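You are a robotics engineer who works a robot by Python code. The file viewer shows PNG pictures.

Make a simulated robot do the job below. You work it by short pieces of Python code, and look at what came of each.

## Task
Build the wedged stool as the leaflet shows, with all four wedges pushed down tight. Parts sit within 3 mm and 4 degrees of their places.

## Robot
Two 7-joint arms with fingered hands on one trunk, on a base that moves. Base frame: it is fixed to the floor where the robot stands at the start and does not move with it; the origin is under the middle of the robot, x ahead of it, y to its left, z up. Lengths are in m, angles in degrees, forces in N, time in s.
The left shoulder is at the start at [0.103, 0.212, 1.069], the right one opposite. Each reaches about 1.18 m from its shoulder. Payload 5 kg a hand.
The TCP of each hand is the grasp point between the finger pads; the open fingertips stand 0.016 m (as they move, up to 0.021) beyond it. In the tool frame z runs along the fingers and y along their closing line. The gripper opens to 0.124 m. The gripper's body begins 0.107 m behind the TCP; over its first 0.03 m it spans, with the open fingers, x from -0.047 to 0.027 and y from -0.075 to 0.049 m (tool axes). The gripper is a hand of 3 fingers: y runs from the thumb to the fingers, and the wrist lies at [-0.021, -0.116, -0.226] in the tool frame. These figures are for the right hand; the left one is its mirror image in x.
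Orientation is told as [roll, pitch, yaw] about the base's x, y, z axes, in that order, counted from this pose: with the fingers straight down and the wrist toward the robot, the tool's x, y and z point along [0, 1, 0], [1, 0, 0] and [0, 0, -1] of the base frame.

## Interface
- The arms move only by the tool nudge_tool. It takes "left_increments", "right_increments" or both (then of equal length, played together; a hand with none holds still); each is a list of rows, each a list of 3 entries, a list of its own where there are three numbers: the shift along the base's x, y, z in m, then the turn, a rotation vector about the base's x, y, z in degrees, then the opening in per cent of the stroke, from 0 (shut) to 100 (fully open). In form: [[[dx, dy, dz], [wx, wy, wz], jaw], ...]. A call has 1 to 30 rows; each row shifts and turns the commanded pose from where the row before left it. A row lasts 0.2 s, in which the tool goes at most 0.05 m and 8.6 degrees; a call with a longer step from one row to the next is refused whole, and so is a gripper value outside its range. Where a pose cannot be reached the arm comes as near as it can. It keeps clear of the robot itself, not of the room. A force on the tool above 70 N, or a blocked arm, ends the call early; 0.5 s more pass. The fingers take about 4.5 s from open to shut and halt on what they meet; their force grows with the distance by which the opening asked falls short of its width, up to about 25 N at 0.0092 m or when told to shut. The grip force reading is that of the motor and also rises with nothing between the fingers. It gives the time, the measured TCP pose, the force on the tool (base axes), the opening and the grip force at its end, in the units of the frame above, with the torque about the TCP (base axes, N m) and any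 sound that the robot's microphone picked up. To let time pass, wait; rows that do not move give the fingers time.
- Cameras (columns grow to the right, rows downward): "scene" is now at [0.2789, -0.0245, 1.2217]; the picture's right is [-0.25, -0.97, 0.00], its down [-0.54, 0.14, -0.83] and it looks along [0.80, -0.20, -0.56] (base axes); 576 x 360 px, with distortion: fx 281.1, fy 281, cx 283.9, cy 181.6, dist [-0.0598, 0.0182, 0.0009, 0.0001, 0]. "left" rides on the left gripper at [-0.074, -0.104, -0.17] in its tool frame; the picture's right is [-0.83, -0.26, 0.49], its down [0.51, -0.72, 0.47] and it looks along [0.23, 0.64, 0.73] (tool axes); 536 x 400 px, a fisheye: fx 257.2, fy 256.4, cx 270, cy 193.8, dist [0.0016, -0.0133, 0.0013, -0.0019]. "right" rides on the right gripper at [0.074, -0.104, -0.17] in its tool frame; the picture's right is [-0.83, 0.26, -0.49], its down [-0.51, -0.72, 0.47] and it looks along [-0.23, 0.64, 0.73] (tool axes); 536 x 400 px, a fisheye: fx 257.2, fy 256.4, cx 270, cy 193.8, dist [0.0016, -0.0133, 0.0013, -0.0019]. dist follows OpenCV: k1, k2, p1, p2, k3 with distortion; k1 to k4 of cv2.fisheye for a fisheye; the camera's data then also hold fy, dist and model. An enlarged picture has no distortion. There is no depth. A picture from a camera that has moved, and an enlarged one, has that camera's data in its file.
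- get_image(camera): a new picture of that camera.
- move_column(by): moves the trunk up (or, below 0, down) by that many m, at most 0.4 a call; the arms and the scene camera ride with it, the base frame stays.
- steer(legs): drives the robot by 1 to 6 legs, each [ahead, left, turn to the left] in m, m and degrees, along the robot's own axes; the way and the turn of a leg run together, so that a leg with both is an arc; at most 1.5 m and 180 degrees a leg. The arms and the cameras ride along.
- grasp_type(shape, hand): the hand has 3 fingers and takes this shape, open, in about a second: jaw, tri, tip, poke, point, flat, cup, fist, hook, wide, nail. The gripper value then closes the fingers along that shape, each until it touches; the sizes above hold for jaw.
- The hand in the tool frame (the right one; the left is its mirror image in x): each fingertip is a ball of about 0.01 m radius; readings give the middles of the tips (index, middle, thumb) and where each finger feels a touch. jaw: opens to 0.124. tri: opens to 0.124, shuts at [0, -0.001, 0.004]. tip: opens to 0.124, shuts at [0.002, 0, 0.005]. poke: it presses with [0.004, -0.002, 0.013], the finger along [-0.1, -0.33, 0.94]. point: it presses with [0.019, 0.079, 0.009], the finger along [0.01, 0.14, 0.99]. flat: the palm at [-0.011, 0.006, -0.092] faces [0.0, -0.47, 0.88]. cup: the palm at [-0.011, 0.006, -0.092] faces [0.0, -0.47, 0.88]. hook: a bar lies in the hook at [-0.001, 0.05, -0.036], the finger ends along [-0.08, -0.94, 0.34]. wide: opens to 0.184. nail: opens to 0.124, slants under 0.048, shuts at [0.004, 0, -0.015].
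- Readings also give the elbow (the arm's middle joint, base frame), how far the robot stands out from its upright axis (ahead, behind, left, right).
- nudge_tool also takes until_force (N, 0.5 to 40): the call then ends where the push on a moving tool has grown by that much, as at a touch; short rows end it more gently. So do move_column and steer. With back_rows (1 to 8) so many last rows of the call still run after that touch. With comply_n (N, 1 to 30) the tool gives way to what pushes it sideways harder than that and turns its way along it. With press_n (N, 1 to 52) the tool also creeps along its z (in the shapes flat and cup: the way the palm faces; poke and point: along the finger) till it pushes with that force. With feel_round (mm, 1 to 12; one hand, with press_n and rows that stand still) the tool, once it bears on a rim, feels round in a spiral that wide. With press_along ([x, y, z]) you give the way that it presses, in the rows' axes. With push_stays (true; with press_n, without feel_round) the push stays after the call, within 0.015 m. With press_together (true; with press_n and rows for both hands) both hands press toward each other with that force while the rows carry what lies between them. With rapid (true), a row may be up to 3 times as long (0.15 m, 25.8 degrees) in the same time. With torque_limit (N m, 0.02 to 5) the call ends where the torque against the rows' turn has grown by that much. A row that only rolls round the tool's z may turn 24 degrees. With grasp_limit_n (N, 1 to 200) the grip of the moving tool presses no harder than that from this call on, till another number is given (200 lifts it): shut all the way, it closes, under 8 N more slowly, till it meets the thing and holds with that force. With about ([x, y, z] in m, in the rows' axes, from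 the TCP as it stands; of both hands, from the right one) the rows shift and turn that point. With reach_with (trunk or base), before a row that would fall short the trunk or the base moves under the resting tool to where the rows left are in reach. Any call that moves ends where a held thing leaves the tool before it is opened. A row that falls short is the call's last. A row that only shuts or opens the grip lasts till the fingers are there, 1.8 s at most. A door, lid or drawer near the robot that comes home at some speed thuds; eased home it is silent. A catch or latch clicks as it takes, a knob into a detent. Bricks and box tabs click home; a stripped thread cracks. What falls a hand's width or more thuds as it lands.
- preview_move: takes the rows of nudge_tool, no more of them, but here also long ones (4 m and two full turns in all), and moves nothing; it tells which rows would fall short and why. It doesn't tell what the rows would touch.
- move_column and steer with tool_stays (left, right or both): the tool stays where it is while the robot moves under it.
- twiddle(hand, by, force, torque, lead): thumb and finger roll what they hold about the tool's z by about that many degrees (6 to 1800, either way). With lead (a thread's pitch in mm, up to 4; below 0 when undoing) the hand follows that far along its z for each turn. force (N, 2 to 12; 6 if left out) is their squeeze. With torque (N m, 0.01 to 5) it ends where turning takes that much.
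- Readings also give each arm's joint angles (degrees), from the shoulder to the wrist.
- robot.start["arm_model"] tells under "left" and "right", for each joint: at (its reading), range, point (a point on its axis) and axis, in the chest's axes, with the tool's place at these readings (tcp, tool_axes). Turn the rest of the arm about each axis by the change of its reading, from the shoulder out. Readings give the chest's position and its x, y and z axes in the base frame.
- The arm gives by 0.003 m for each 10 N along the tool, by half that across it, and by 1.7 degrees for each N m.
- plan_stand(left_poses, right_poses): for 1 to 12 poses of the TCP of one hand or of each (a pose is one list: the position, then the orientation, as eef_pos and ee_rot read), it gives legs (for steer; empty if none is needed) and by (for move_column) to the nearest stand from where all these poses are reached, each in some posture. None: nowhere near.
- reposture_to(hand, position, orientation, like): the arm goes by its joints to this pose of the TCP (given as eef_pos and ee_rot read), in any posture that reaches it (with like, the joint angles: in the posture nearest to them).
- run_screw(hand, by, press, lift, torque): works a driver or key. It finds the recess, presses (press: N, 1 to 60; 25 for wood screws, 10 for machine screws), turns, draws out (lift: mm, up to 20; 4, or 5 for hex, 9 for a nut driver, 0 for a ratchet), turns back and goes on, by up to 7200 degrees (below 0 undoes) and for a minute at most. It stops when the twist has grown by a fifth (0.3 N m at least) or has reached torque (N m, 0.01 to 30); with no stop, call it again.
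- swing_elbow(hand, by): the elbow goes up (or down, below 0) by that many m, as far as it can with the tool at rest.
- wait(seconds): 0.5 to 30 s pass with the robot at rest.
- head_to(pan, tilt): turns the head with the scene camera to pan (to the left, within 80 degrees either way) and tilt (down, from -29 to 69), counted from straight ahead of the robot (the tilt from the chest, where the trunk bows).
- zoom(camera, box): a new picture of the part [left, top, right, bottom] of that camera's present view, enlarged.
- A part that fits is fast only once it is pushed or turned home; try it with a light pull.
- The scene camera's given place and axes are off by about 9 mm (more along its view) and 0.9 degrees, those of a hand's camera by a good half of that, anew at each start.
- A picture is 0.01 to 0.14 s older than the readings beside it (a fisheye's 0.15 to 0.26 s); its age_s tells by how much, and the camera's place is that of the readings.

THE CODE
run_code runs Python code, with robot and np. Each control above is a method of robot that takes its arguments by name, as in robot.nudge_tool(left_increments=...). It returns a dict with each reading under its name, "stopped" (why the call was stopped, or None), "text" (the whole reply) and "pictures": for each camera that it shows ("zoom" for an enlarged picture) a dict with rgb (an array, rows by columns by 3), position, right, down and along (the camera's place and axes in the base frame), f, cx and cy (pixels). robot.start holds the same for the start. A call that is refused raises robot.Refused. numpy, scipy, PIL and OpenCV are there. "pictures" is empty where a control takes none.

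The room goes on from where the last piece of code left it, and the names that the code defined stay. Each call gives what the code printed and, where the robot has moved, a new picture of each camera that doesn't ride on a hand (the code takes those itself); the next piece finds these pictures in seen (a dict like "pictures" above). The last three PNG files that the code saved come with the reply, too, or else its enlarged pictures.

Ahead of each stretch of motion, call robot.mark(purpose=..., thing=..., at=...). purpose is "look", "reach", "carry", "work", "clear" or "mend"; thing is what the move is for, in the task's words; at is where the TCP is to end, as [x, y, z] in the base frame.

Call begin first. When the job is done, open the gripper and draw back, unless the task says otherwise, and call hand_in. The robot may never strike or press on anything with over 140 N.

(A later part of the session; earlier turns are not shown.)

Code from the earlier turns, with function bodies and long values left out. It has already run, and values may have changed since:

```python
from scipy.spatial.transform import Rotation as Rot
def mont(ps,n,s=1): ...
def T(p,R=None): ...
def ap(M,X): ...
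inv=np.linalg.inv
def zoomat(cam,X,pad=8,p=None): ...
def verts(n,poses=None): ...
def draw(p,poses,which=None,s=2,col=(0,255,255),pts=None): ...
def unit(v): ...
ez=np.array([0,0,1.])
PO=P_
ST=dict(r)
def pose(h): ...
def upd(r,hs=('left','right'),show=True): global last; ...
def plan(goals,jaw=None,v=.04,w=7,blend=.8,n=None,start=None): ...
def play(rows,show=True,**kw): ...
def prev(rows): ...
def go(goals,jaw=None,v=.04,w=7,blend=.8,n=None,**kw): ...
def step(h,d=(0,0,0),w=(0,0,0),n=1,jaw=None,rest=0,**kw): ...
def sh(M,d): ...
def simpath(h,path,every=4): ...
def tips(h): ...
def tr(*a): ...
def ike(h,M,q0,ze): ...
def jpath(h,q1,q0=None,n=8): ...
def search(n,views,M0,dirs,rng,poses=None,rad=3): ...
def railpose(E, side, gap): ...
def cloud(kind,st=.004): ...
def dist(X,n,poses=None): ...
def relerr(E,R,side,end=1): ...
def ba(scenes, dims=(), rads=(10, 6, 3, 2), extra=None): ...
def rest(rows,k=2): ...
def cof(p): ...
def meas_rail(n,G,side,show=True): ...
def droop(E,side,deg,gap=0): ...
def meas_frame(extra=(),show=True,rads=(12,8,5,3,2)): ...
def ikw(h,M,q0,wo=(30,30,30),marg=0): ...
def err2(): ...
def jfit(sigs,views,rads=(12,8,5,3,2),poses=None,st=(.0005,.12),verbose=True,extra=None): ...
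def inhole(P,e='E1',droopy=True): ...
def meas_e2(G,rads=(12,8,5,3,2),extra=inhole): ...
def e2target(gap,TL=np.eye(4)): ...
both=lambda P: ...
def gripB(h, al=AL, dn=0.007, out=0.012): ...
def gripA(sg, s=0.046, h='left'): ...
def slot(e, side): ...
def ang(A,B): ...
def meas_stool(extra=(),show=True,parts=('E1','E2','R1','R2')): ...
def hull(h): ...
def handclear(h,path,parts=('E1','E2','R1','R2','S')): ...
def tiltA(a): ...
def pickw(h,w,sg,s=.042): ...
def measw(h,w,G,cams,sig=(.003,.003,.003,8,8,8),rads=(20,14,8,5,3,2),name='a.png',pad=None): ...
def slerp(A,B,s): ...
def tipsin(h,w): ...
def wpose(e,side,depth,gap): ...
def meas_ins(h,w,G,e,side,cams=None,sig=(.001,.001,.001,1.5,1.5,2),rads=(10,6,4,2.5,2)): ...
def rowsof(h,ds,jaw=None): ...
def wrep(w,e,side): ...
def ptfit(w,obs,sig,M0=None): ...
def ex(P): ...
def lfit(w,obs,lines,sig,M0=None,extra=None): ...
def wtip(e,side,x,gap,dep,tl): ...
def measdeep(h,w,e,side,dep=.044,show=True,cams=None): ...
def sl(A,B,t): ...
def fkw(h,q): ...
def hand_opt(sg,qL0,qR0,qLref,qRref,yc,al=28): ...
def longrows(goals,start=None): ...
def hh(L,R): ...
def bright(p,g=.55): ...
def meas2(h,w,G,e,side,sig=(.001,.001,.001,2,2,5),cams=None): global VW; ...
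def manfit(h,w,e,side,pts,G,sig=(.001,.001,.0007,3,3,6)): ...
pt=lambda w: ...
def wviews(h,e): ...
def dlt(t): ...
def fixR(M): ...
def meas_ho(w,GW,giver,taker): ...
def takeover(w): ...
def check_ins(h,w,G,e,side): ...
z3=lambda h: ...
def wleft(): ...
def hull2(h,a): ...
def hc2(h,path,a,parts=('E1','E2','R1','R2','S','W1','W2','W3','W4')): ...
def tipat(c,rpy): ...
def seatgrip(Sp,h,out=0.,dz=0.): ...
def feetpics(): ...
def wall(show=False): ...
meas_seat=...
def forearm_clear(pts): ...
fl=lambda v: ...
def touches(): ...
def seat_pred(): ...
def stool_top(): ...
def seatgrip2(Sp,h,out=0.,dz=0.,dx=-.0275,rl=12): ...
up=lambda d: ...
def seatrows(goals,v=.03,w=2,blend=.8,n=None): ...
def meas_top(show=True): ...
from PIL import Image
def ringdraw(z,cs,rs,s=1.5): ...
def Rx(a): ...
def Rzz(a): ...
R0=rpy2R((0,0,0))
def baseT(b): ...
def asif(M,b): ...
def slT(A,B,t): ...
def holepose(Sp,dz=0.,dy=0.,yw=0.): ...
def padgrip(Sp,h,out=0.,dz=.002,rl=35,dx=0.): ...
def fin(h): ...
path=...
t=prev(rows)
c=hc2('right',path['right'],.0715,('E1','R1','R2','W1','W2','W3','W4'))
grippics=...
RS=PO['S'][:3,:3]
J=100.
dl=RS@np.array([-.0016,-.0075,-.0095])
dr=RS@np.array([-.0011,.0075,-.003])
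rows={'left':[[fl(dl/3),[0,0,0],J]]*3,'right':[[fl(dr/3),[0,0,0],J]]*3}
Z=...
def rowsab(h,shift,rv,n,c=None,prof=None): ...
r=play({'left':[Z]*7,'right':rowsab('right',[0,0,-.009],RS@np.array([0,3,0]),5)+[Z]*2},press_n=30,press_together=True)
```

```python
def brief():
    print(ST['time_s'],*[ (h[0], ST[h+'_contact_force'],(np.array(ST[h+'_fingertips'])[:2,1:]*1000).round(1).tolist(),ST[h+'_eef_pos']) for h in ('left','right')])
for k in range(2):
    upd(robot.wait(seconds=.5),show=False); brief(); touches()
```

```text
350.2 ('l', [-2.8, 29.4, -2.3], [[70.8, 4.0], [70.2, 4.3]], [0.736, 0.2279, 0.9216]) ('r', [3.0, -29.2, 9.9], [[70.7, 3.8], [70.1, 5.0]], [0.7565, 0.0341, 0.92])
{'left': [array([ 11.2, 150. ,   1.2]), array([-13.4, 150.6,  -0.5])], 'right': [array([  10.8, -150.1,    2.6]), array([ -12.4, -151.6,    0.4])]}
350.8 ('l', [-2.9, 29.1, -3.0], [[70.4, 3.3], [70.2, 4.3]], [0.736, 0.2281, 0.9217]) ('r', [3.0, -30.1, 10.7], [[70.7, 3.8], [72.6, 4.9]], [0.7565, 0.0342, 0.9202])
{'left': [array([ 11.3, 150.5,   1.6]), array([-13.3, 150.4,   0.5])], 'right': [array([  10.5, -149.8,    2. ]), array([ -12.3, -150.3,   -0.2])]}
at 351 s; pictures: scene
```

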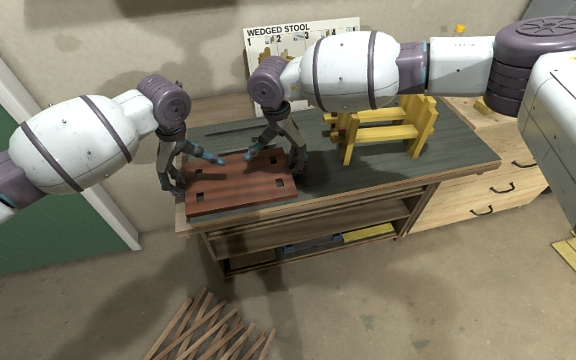

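```python
def ease(n):
    sp=np.minimum(1,np.minimum(np.arange(1,n+1),np.arange(n,0,-1))/4); return np.r_[0,np.cumsum(sp)]/sp.sum()
ex=RS[:,0]
robot.mark(purpose='carry',thing='seat',at=fl(padgrip(stool_top(),'right',0,.002,33)[:3,3]))
rows={'left':[Z]*2+rowsab('left',[0,0,.013],-4*ex,7,prof=ease(7))+[Z]*2,'right':[[[0,0,.0035],[0,0,0],J]]*2+rowsab('right',[0,0,.014],5*ex,7,prof=ease(7))+[Z]*2}
r=play(rows)
def seat_from_tips():
    a=tips('left')[:2]; b=tips('right')[:2]; y=unit(a.mean(0)-b.mean(0)); x=unit(np.cross(y,ez)); return T((a.mean(0)+b.mean(0))/2-[0,0,.001],np.c_[x,y,np.cross(x,y)])
PO['S']=seat_from_tips()
zs=meas_seat((.003,.003,.003,1,2,1))
def srep(): print('S',PO['S'][:3,3].round(4),Rot.from_matrix(PO['S'][:3,:3]).as_euler('xyz',degrees=True).round(2)); print(fin('left').tolist(),fin('right').tolist()); touches()
srep(); mont([draw(z,PO,['S'],s=1) for z in zs],'a.png',1.3)
```

```text
time_s: 353.9 | left_eef_pos: [0.7362, 0.2317, 0.9368] | left_ee_rot: [0.6, 34.6, 95.7] | left_contact_force: [-3.3, 27.4, -3.8] | left_mean force: [-3.43, 27.32, -3.37] | left_moment: [1.01, 0.14, -0.21] | left_finger_gap: 0.119 | left_gripper_force: 0.2 | left_fingertips: [[-0.0087, 0.0741, 0.0029], [0.0153, 0.0737, 0.0047], [0.0002, -0.0724, 0.003]] | left_touch: [[-0.0084, 0.0687, 0.0064], [0.0155, 0.0691, 0.0085], -] | left_joint angles: [82.3, 36.3, -73.7, 95.0, 69.9, -95.2, 144.8] | left_elbow: [0.3961, 0.578, 1.1799] | right_eef_pos: [0.7574, 0.0309, 0.9405] | right_ee_rot: [-3.5, 35.4, -86.6] | right_contact_force: [3.4, -27.6, -3.1] | right_mean force: [3.16, -27.41, -2.75] | right_moment: [-1.05, -0.18, 0.09] | right_finger_gap: 0.1179 | right_gripper_force: 0.1 | right_fingertips: [[0.0091, 0.0676, 0.0059], [-0.0151, 0.0689, 0.0055], [-0.0006, -0.072, 0.0027]]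 | right_touch: [[0.0099, 0.0631, 0.0079], [-0.0152, 0.0644, 0.0093], -] | right_joint angles: [101.6, 38.8, -100.4, 93.8, -93.2, 79.7, -33.8] | right_elbow: [0.5172, -0.3701, 1.2939] | left joints allow a turn about the tool's z of: [110.0, -40.0] | right joints allow a turn about the tool's z of: [360.0, -230.0]
S d mm [ 1.2 -1.5 -0.6] deg [ 0.23  1.   -0.18] [578, 381, 367]
med 0.19
S [0.7433 0.1326 0.8925] [-0.54  0.97  5.35]
[[10.5, 158.7, 1.5], [-13.5, 157.4, -0.0]] [[11.4, -154.2, 2.3], [-12.8, -155.5, 2.7]]
{'left': [array([ 10.2, 152.3,   1.6]), array([-13.7, 151.4,  -0.6])], 'right': [array([  12.3, -149.4,    3.3]), array([ -12.9, -149.6,    2.3])]}
a.png cell 576 536
at 355 s; pictures: scene, a.png
```

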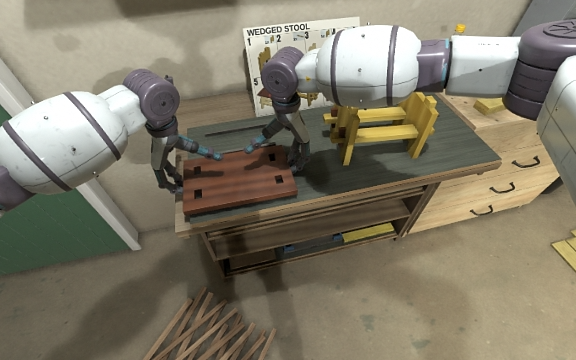

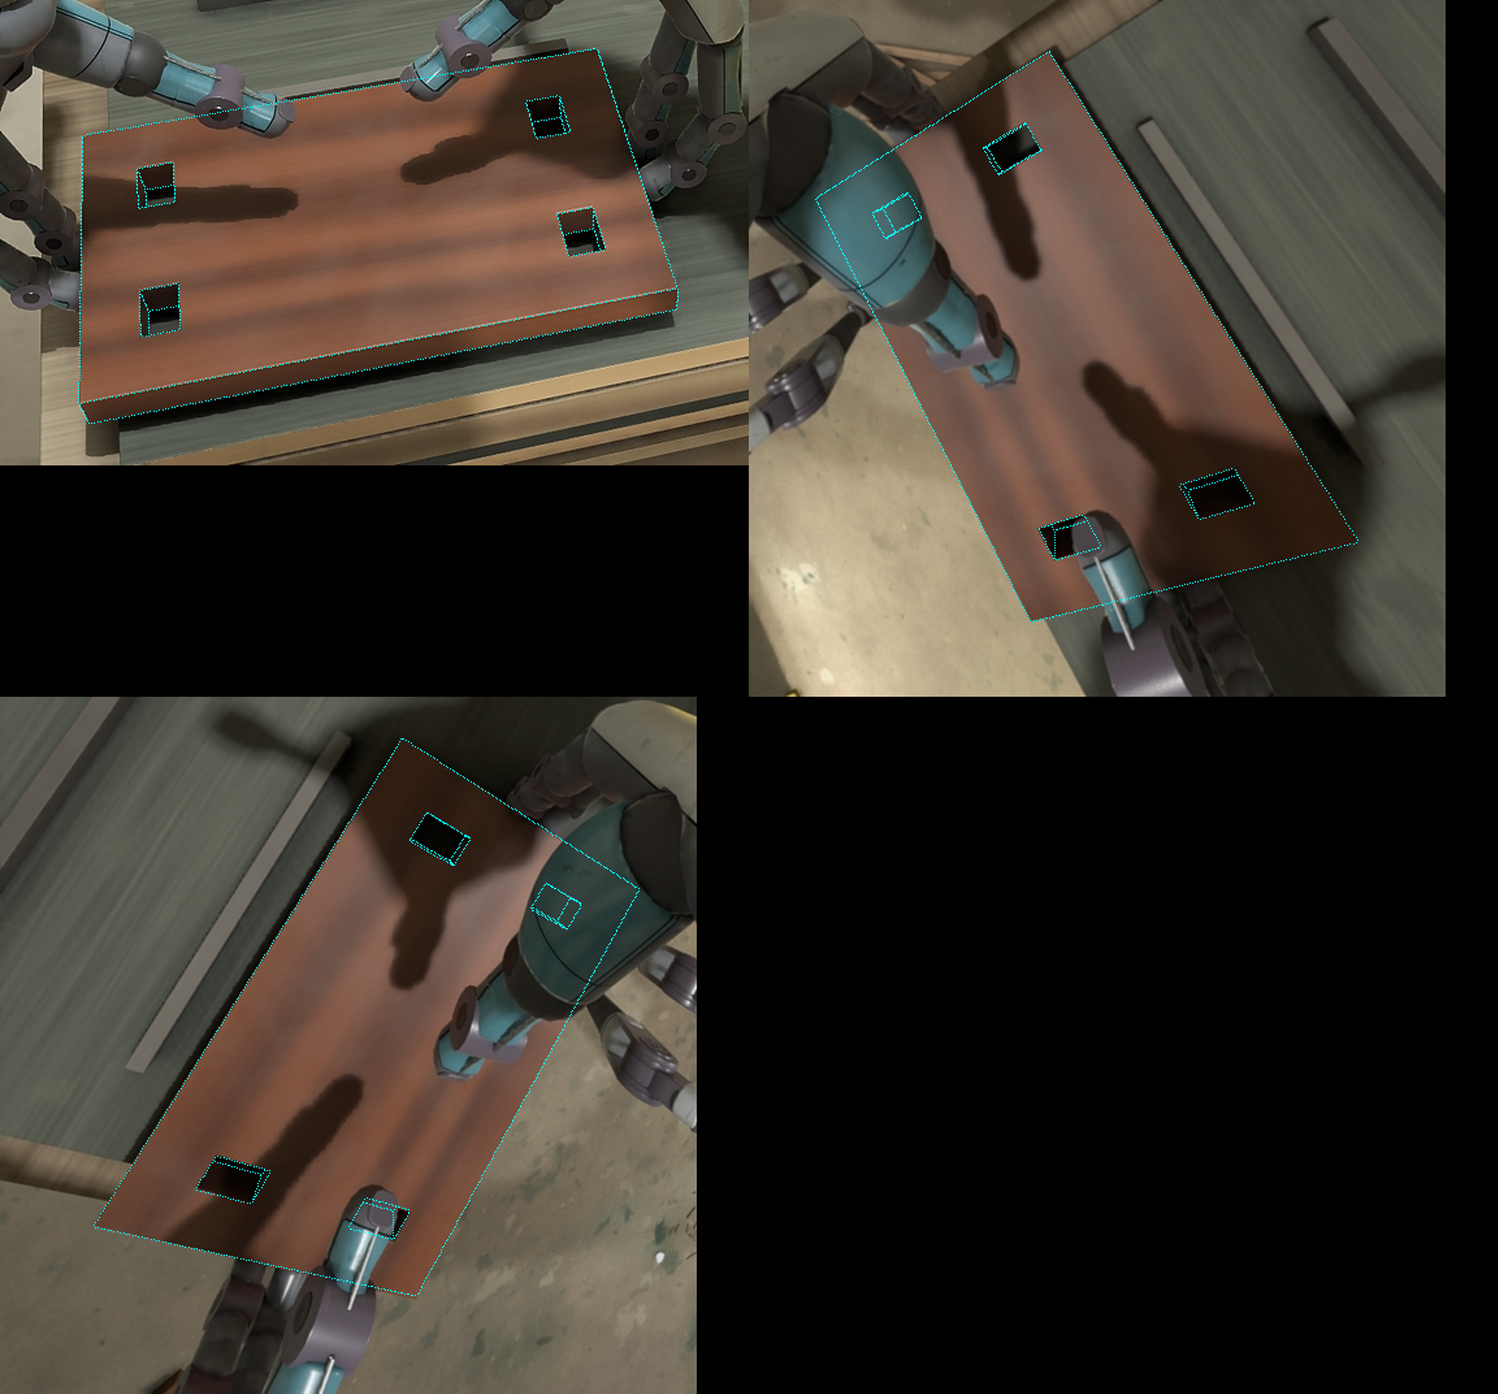

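```python
for k in range(3):
    upd(robot.wait(seconds=1),show=False); brief()
    zs=meas_seat((.003,.003,.003,1,2,1)); srep()
```

```text
355.8 ('l', [-3.9, 25.2, -2.7], [[73.3, 2.6], [73.1, 3.8]], [0.7349, 0.2313, 0.9373]) ('r', [4.7, -26.0, -3.1], [[72.5, 3.3], [72.2, 4.7]], [0.7571, 0.0313, 0.9405])
S d mm [ 0.3 -0.7 -0.6] deg [ 0.4   0.28 -0.09] [577, 380, 368]
med 0.14
S [0.7436 0.1319 0.8919] [-0.12  1.22  5.26]
[[8.7, 158.6, 2.0], [-14.9, 157.7, 0.8]] [[11.0, -158.3, 3.2], [-14.0, -157.4, 3.0]]
{'left': [array([  9.3, 150.9,   2.3]), array([-14.8, 151.3,   0.7])], 'right': [array([  10.4, -150.6,    3.4]), array([ -14.4, -150.7,    2.2])]}
356.8 ('l', [-3.0, 24.7, -3.4], [[73.3, 2.6], [73.6, 4.8]], [0.7357, 0.2299, 0.9378]) ('r', [3.2, -25.7, -2.5], [[74.1, 3.0], [74.8, 4.1]], [0.7562, 0.0324, 0.9391])
S d mm [-0.4 -1.8 -0.3] deg [ 0.2  -0.01 -0.2 ] [578, 374, 370]
med 0.14
S [0.7432 0.1301 0.8915] [0.07 1.19 5.07]
[[9.4, 158.9, 2.2], [-14.4, 157.7, -0.1]] [[10.6, -156.9, 2.1], [-14.0, -157.1, 1.6]]
{'left': [array([ 10. , 150.3,   1. ]), array([-13.9, 150.2,   1.4])], 'right': [array([  10.4, -149.6,    2.2]), array([ -14.2, -149.5,    1.7])]}
357.8 ('l', [-3.5, 25.8, -3.5], [[73.1, 3.1], [72.3, 5.5]], [0.7356, 0.2299, 0.9377]) ('r', [2.9, -24.5, -3.2], [[72.6, 3.4], [74.2, 4.2]], [0.7562, 0.0323, 0.939])
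S d mm [-0.4  0.3 -0.2] deg [-0.31  0.99  0.28] [577, 373, 371]
med 0.13
S [0.7428 0.1304 0.8913] [-0.15  2.21  5.34]
[[10.3, 158.0, 2.9], [-14.3, 156.0, 0.6]] [[11.0, -156.0, 2.4], [-12.9, -157.0, 1.2]]
{'left': [array([  9.8, 150.4,   3.1]), array([-14.1, 151.1,   1.4])], 'right': [array([  10. , -150.9,    2.6]), array([ -13.3, -149.4,    1.4])]}
at 358 s; pictures: scene, 1495_zoom.png, 1497_zoom.png, 1499_zoom.png
```

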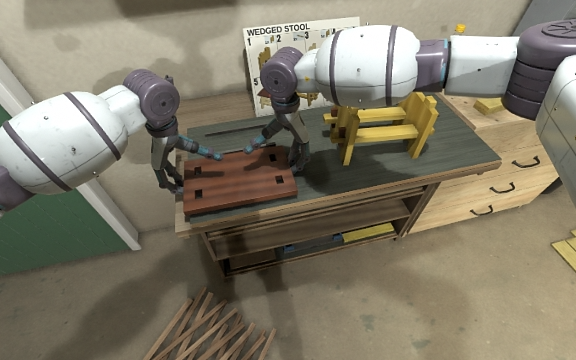

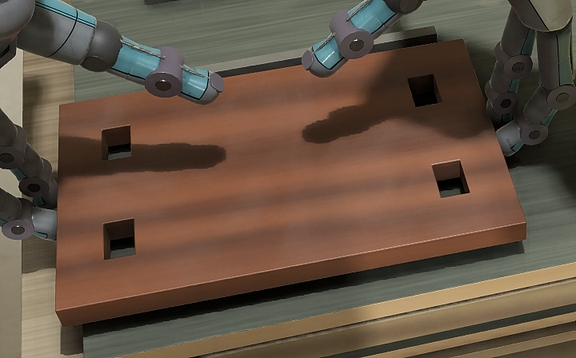

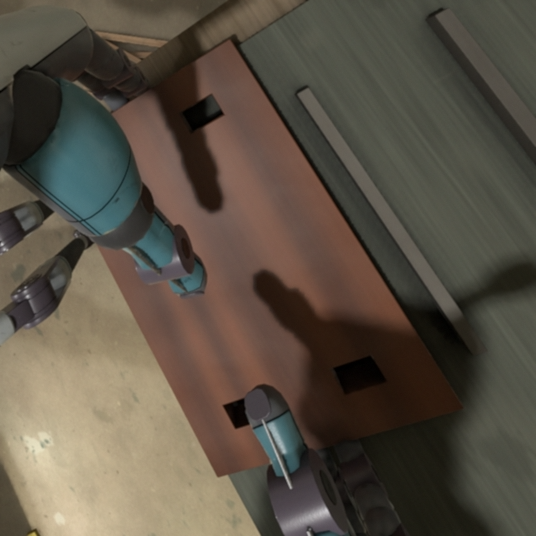

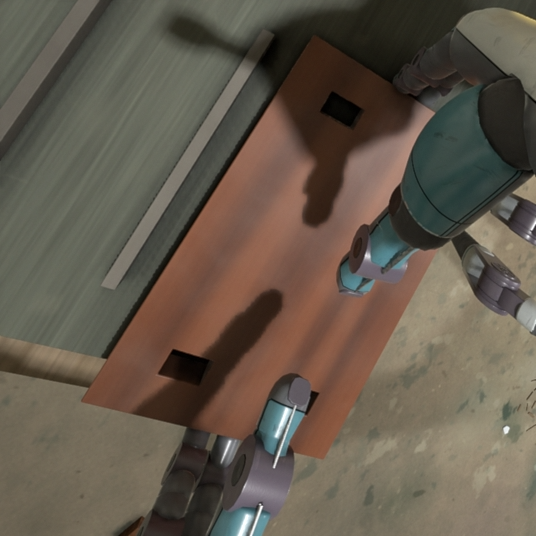

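```python
RS=Rzz(5.3); ex=RS[:,0]; ey=RS[:,1]
def rows2path(h,rw):
    P=[pose(h)]
    for d,w,_ in rw: P.append(T(P[-1][:3,3]+d,Rot.from_rotvec(w,degrees=True).as_matrix()@P[-1][:3,:3]))
    return P
print(stool_top().round(4))
up_=np.array([0,0,1.087-.891])+.05*ex; n=20
rows={'left':rowsab('left',up_-.002*ey,-1.5*ey,n,prof=ease(n)),'right':rowsab('right',up_+.002*ey,-1.5*ey,n,prof=ease(n))}
prev(rows)
for h in rows: simpath(h,rows2path(h,rows[h]))
```

```text
[[ 1.      0.0057  0.      0.848 ]
 [-0.0057  1.      0.0001 -0.3028]
 [ 0.     -0.0001  1.      1.049 ]
 [ 0.      0.      0.      1.    ]]
preview: every row is in reach
left fingertips at the last pose, as now bent (base frame): [[0.789, 0.278, 1.088], [0.765, 0.273, 1.086], [0.789, 0.161, 1.177]]
right fingertips at the last pose, as now bent (base frame): [[0.816, -0.003, 1.09], [0.792, -0.006, 1.089], [0.798, 0.109, 1.18]]
0 [ 82.  36. -74.  95.  70. -95. 145.] 0.0 elbow [0.4  0.58 1.18] wrist [0.71 0.26 1.19]
4 [ 84.  36. -73.  95.  71. -97. 145.] 0.0 elbow [0.41 0.57 1.19] wrist [0.72 0.26 1.22]
8 [  87.   36.  -71.   95.   73. -100.  144.] 0.0 elbow [0.42 0.57 1.21] wrist [0.73 0.26 1.26]
12 [  90.   35.  -70.   93.   75. -103.  144.] 0.0 elbow [0.43 0.57 1.23] wrist [0.74 0.26 1.31]
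16 [  93.   34.  -69.   91.   77. -105.  143.] 0.0 elbow [0.44 0.56 1.26] wrist [0.75 0.26 1.36]
20 [  96.   33.  -68.   90.   78. -107.  143.] 0.0 elbow [0.44 0.56 1.27] wrist [0.75 0.26 1.38]
0 [ 101.   39. -101.   94.  -93.   80.  -34.] 0.0 elbow [ 0.52 -0.37  1.3 ] wrist [ 0.75 -0.    1.19]
4 [ 103.   39. -100.   94.  -92.   82.  -34.] 0.0 elbow [ 0.52 -0.37  1.31] wrist [ 0.76 -0.    1.22]
8 [106.  38. -98.  93. -89.  84. -35.] 0.0 elbow [ 0.52 -0.37  1.33] wrist [ 0.77 -0.    1.27]
12 [109.  38. -97.  92. -87.  87. -36.] 0.0 elbow [ 0.52 -0.36  1.35] wrist [ 0.78 -0.    1.31]
16 [112.  37. -95.  90. -85.  90. -37.] 0.0 elbow [ 0.53 -0.36  1.37] wrist [0.79 0.   1.36]
20 [114.  37. -94.  88. -84.  92. -38.] 0.0 elbow [ 0.53 -0.35  1.38] wrist [0.79 0.   1.39]
at 358 s; pictures: scene
```

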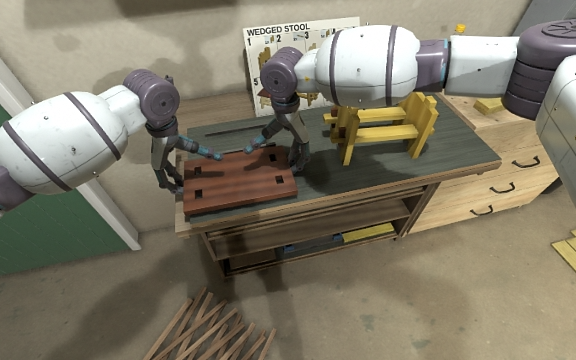

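```python
up_=np.array([0,0,1.093-.891])+.05*ex; n=20
rows={'left':rowsab('left',up_,-1.5*ey,n,prof=ease(n)),'right':rowsab('right',up_,-1.5*ey,n,prof=ease(n))}
for h,s in (('left',-1),('right',1)):
    for i in range(3): rows[h][i][0]=fl(np.array(rows[h][i][0])+s*.0008*ey)
r=play(rows)
PO['S']=seat_from_tips()
zs=meas_seat((.003,.003,.003,1,3,1)); srep(); mont([draw(z,PO,['S'],s=1) for z in zs],'a.png',1.2)
```

```text
time_s: 362.3 | left_eef_pos: [0.7842, 0.2355, 1.1392] | left_ee_rot: [-1.3, 34.4, 94.4] | left_contact_force: [-3.6, 32.3, -3.6] | left_moment: [1.28, 0.16, -0.37] | left_finger_gap: 0.1194 | left_gripper_force: 0.1 | left_fingertips: [[-0.0093, 0.0733, 0.0029], [0.0147, 0.0725, 0.0041], [0.0002, -0.0724, 0.003]] | left_touch: [[-0.0093, 0.0684, 0.0069], [0.0148, 0.0678, 0.0077], -] | left_joint angles: [98.8, 33.6, -72.0, 89.6, 80.9, -105.1, 142.6] | left_elbow: [0.441, 0.5611, 1.2919] | right_eef_pos: [0.8078, 0.0391, 1.1432] | right_ee_rot: [-2.5, 35.1, -85.6] | right_contact_force: [3.3, -32.1, -2.4] | right_moment: [-1.36, -0.16, 0.43] | right_finger_gap: 0.1185 | right_gripper_force: 0.1 | right_fingertips: [[0.009, 0.0726, 0.0034], [-0.0151, 0.0725, 0.0041], [-0.0006, -0.072, 0.0027]] | right_touch: [[0.0091, 0.0667, 0.007], [-0.0161, 0.0689, 0.0079], -] | right_joint angles: [113.8, 36.1, -93.8, 87.2, -83.6, 93.5, -38.9] | right_elbow: [0.5297, -0.3493, 1.3819] | left joints allow a turn about the tool's z of: [300.0, -40.0] | right joints allow a turn about the tool's z of: [260.0, -110.0]
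S d mm [ 0.2 -0.6 -2.2] deg [ 0.15  2.39 -0.28] [598, 407, 364]
med 0.19
S [0.7933 0.1369 1.0936] [-0.25  2.36  5.57]
[[11.0, 157.8, 3.1], [-12.9, 156.6, 1.1]] [[12.4, -156.1, 4.6], [-11.7, -155.8, 4.0]]
{'left': [array([ 11. , 151.5,   2.6]), array([-13.1, 150.7,   0.8])], 'right': [array([  12.5, -149.3,    5.1]), array([ -12.7, -150.6,    3. ])]}
a.png cell 576 536
at 362 s; pictures: scene, a.png
```

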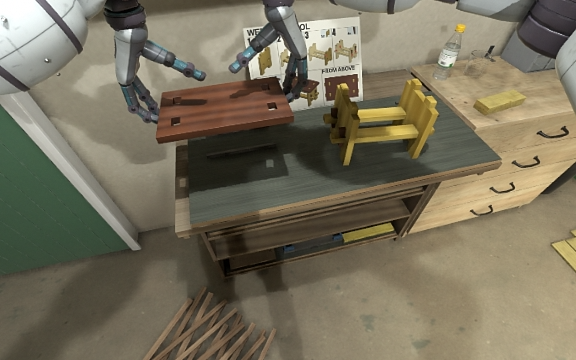

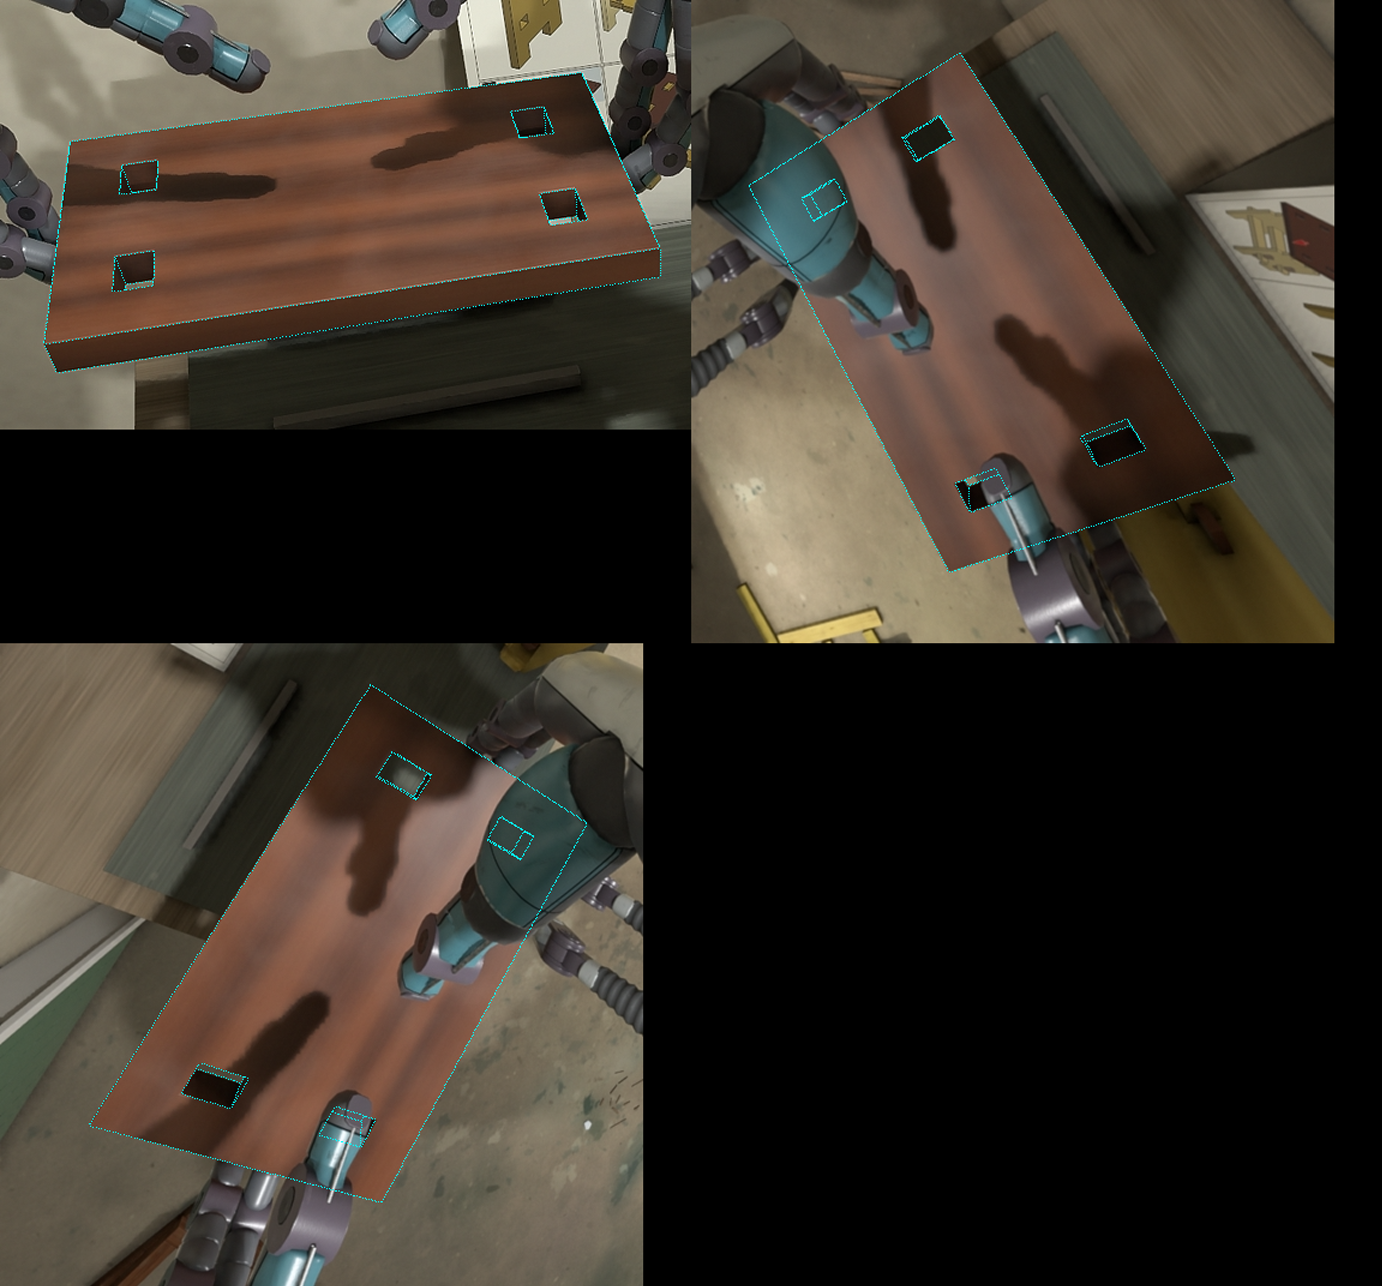

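```python
def slipcheck():
    for h in ('left','right'):
        z=zoomat(h,verts('S'),8); s=1 if h=='left' else -1
        z2=zoomat(h,ap(PO['S'],[[-.095,s*.15,0],[.095,s*.15,0],[.06,s*.1,0]]),5)
        P=jfit({'S':(.004,.004,.004,1,2,1)},[z,z2],rads=(8,5,3,2),st=(.00001,.001),verbose=False)
        print(h,'age',z.get('age_s'),(ap(inv(P['S']),tips(h)[:2])*1000).round(1).tolist(),P['S'][:3,3].round(4))
slipcheck(); grippics()
im=Image.open('1499_zoom.png'); print(im.info)
```

```text
left age 0.233 [[11.9, 158.9, 3.7], [-12.0, 157.7, 1.6]] [0.7923 0.1357 1.0929]
right age 0.182 [[11.4, -157.5, 3.4], [-12.7, -157.1, 2.8]] [0.7943 0.1383 1.0945]
a.png cell 576 536
Traceback (most recent call last):
  File "code203", line 8, in <module>
    im=Image.open('1499_zoom.png'); print(im.info)
FileNotFoundError: [Errno 2] No such file or directory: '1499_zoom.png'
at 362 s; pictures: a.png
```

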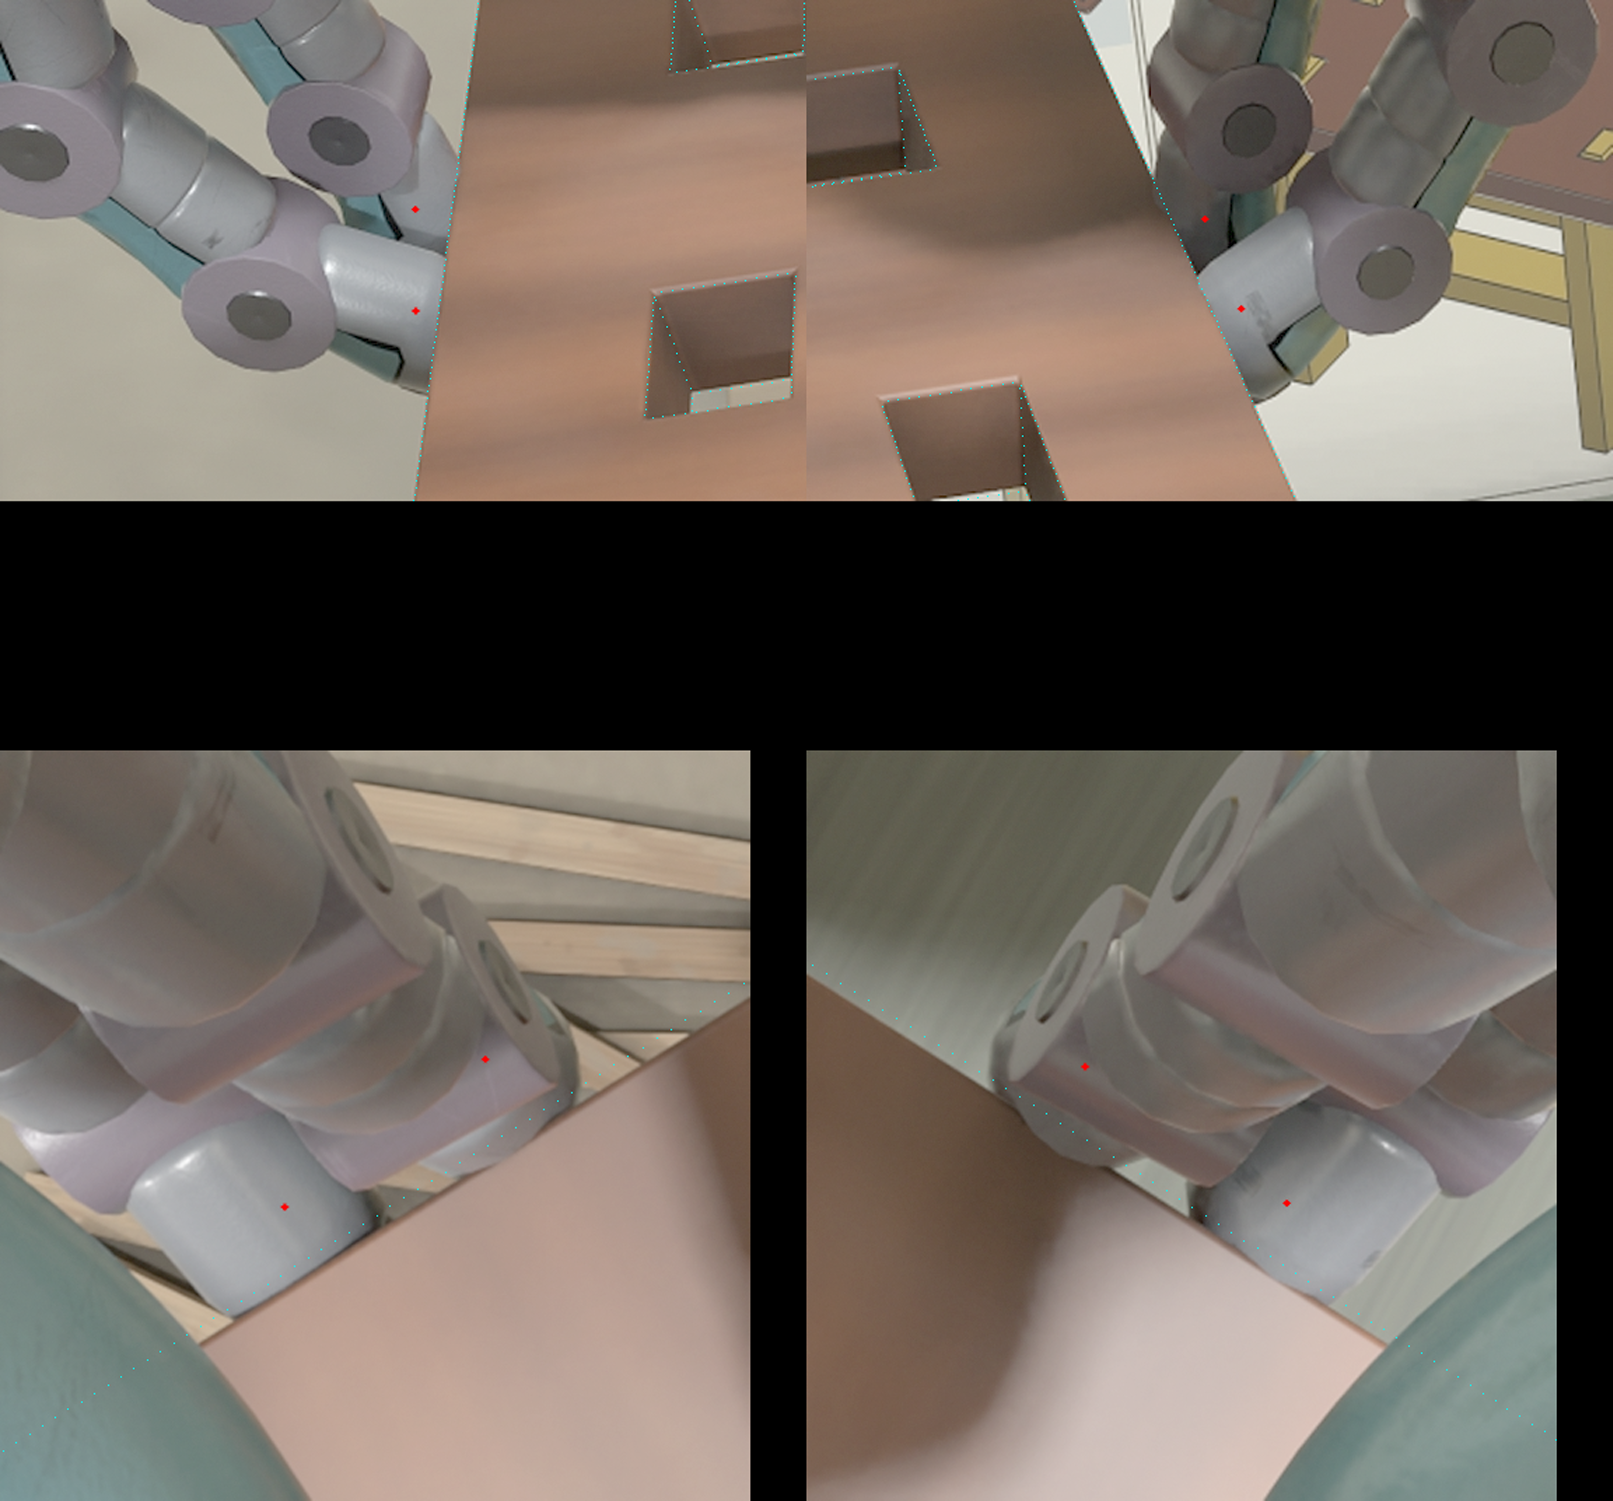

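```python
b0=np.array(ST['robot x, y, heading']); S2=T([*PO['S'][:2,3],0],Rzz(5.57)); St=stool_top(); St=T([*St[:2,3],0],Rzz(-.33))
Dl=inv(baseT(b0))@St@inv(S2)@baseT(b0); th=np.degrees(np.arctan2(Dl[1,0],Dl[0,0])); d=Rzz(-th/2)@Dl[:3,3]; print(Dl[:3,3],d,th)
r=robot.steer(legs=[[float(d[0]),float(d[1]),float(th)]]); upd(r); print(ST['robot x, y, heading'])
PO['S']=seat_from_tips()@T([0,0,-.002],Rot.from_euler('y',2.5,degrees=True).as_matrix())
zs=meas_seat((.003,.003,.003,1,3,1)); srep(); slipcheck()
```

```text
[ 0.0144 -0.3648  0.    ] [ 0.0332 -0.3635  0.    ] -5.9
time_s: 366.1 | left_eef_pos: [0.8517, -0.1901, 1.1387] | left_ee_rot: [-1.3, 34.4, 89.1] | left_contact_force: [0.9, 32.7, -3.5] | left_moment: [1.28, 0.01, -0.38] | left_finger_gap: 0.1191 | left_gripper_force: 0.1 | left_fingertips: [[-0.0079, 0.0742, 0.0034], [0.0157, 0.0728, 0.0044], [0.0002, -0.0724, 0.003]] | left_touch: [[-0.0081, 0.0665, 0.0067], [0.0168, 0.0673, 0.0077], -] | left_joint angles: [98.8, 33.7, -72.0, 89.6, 80.9, -105.1, 142.6] | left_elbow: [0.5379, 0.1669, 1.2891] | right_eef_pos: [0.8562, -0.3868, 1.1426] | right_ee_rot: [-1.9, 34.9, -90.3] | right_contact_force: [-0.8, -33.4, -2.9] | right_moment: [-1.37, -0.06, 0.47] | right_finger_gap: 0.1189 | right_gripper_force: 0.0 | right_fingertips: [[0.0086, 0.0741, 0.0027], [-0.0151, 0.0725, 0.0041], [-0.0006, -0.072, 0.0027]] | right_touch: [[0.0095, 0.0674, 0.0074], [-0.016, 0.0682, 0.008], -] | right_joint angles: [113.9, 36.3, -93.9, 87.7, -84.0, 93.3, -38.6] | right_elbow: [0.5438, -0.7473, 1.386]
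[0.088, -0.2896, 1.1]
S d mm [0.9 0.9 1.5] deg [ 0.41 -0.15 -0.37] [598, 408, 363]
med 0.2
S [ 0.8515 -0.2875  1.0945] [-0.34  2.34  0.29]
[[9.9, 156.6, 1.0], [-13.7, 155.1, -0.5]] [[11.9, -158.5, 2.8], [-11.8, -156.6, 2.3]]
{'left': [array([  9.9, 148.4,   2.6]), array([-14.9, 148.7,  -0.2])], 'right': [array([  12.7, -150.3,    2.9]), array([ -12.7, -150.8,    1.6])]}
left age 0.232 [[10.9, 156.3, 1.1], [-12.6, 154.8, -0.3]] [ 0.8504 -0.2872  1.0947]
right age 0.182 [[11.6, -158.7, 1.8], [-12.1, -156.8, 1.3]] [ 0.852  -0.2873  1.0951]
at 366 s; pictures: scene, 1537_zoom.png, 1539_zoom.png, 1541_zoom.png
```

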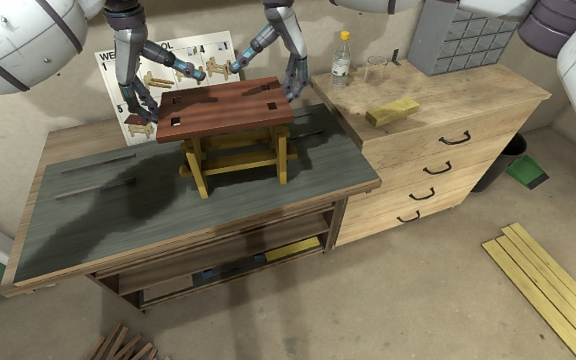

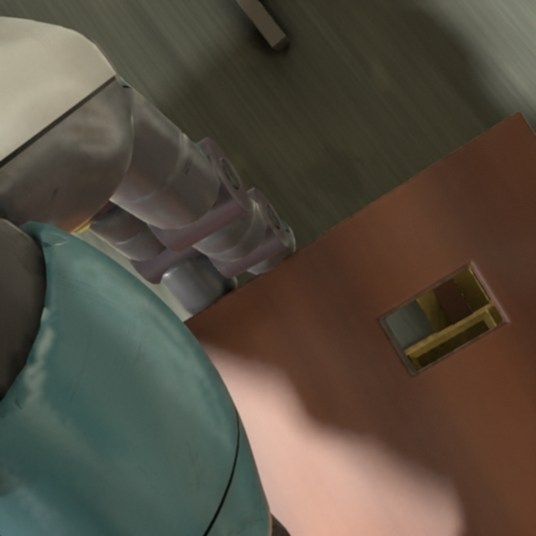

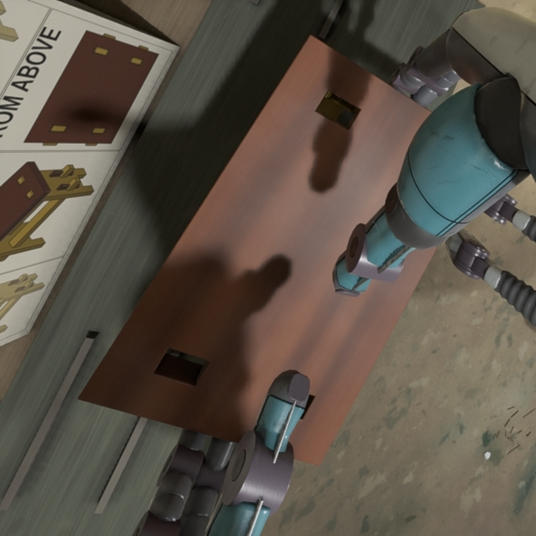

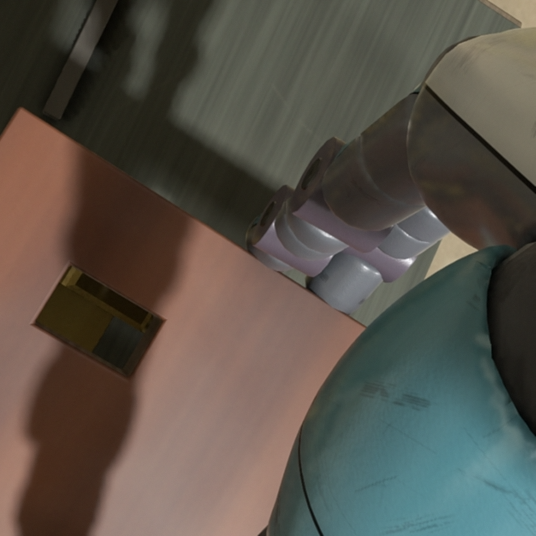

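```python
vs=meas_stool(show=False)
o=meas_top(); print(stool_top().round(4)); srep()
```

```text
E1 d mm [-0.2 -0.4  0. ] deg [-0.15 -0.   -0.12] [212, 47]
E2 d mm [-0.3 -0.3  0. ] deg [-0.04  0.    0.03] [23, 212]
R1 d mm [-0.2 -0.2  0.1] deg [-0.    0.03 -0.01] [229, 220]
R2 d mm [-0.2 -0.2  0. ] deg [-0.    0.03 -0.03] [235, 253]
med 0.19
tips in E2 [ -0.1 -56.    0.1] [ -0.3 -56.   -0.1] rot [-0.03  0.06 -0.16] E2 [ 0.8471 -0.412   0.87  ] [ 0.04  0.01 -0.21]
E1 [ 0.8484 -0.1913  0.87  ] [ 0.78  0.   -0.21] (array([ -0.2, -56. ,  -0.5]), array([ 0.77, -0.06, -0.14])) (array([ -0.1, -56. ,  -0.7]), array([ 0.77, -0.07, -0.15]))
span 0.2183524436903822
S d mm [ 0.1 -0.2  0. ] deg [ 0.   -0.01 -0.02] [428, 156, 426, 136]
E1 d mm [-0.4  0.4 -0. ] deg [-0.03 -0.    0.01] [210, 34, 166]
E2 d mm [0.3 0.2 0. ] deg [-0.07 -0.    0.01] [25, 210, 24]
med 0.27
E1 1 hole - tenon base [ 2.7 15.7 43.3]
E1 -1 hole - tenon base [ 2.8 15.  47. ]
E2 1 hole - tenon base [ 4.5 14.3 44.6]
E2 -1 hole - tenon base [ 4.6 13.6 48.3]
b.png cell 536 536
a.png cell 576 536
[[ 1.      0.0033  0.      0.8477]
 [-0.0033  1.      0.0001 -0.3025]
 [ 0.     -0.0001  1.      1.049 ]
 [ 0.      0.      0.      1.    ]]
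S [ 0.8516 -0.2877  1.0945] [-0.34  2.33  0.27]
[[9.7, 156.8, 1.0], [-13.9, 155.3, -0.5]] [[11.9, -158.3, 2.8], [-11.8, -156.4, 2.3]]
{'left': [array([  9.8, 148.6,   2.5]), array([-15. , 148.9,  -0.2])], 'right': [array([  12.7, -150.1,    2.9]), array([ -12.8, -150.6,    1.6])]}
at 366 s; pictures: b.png, a.png
```

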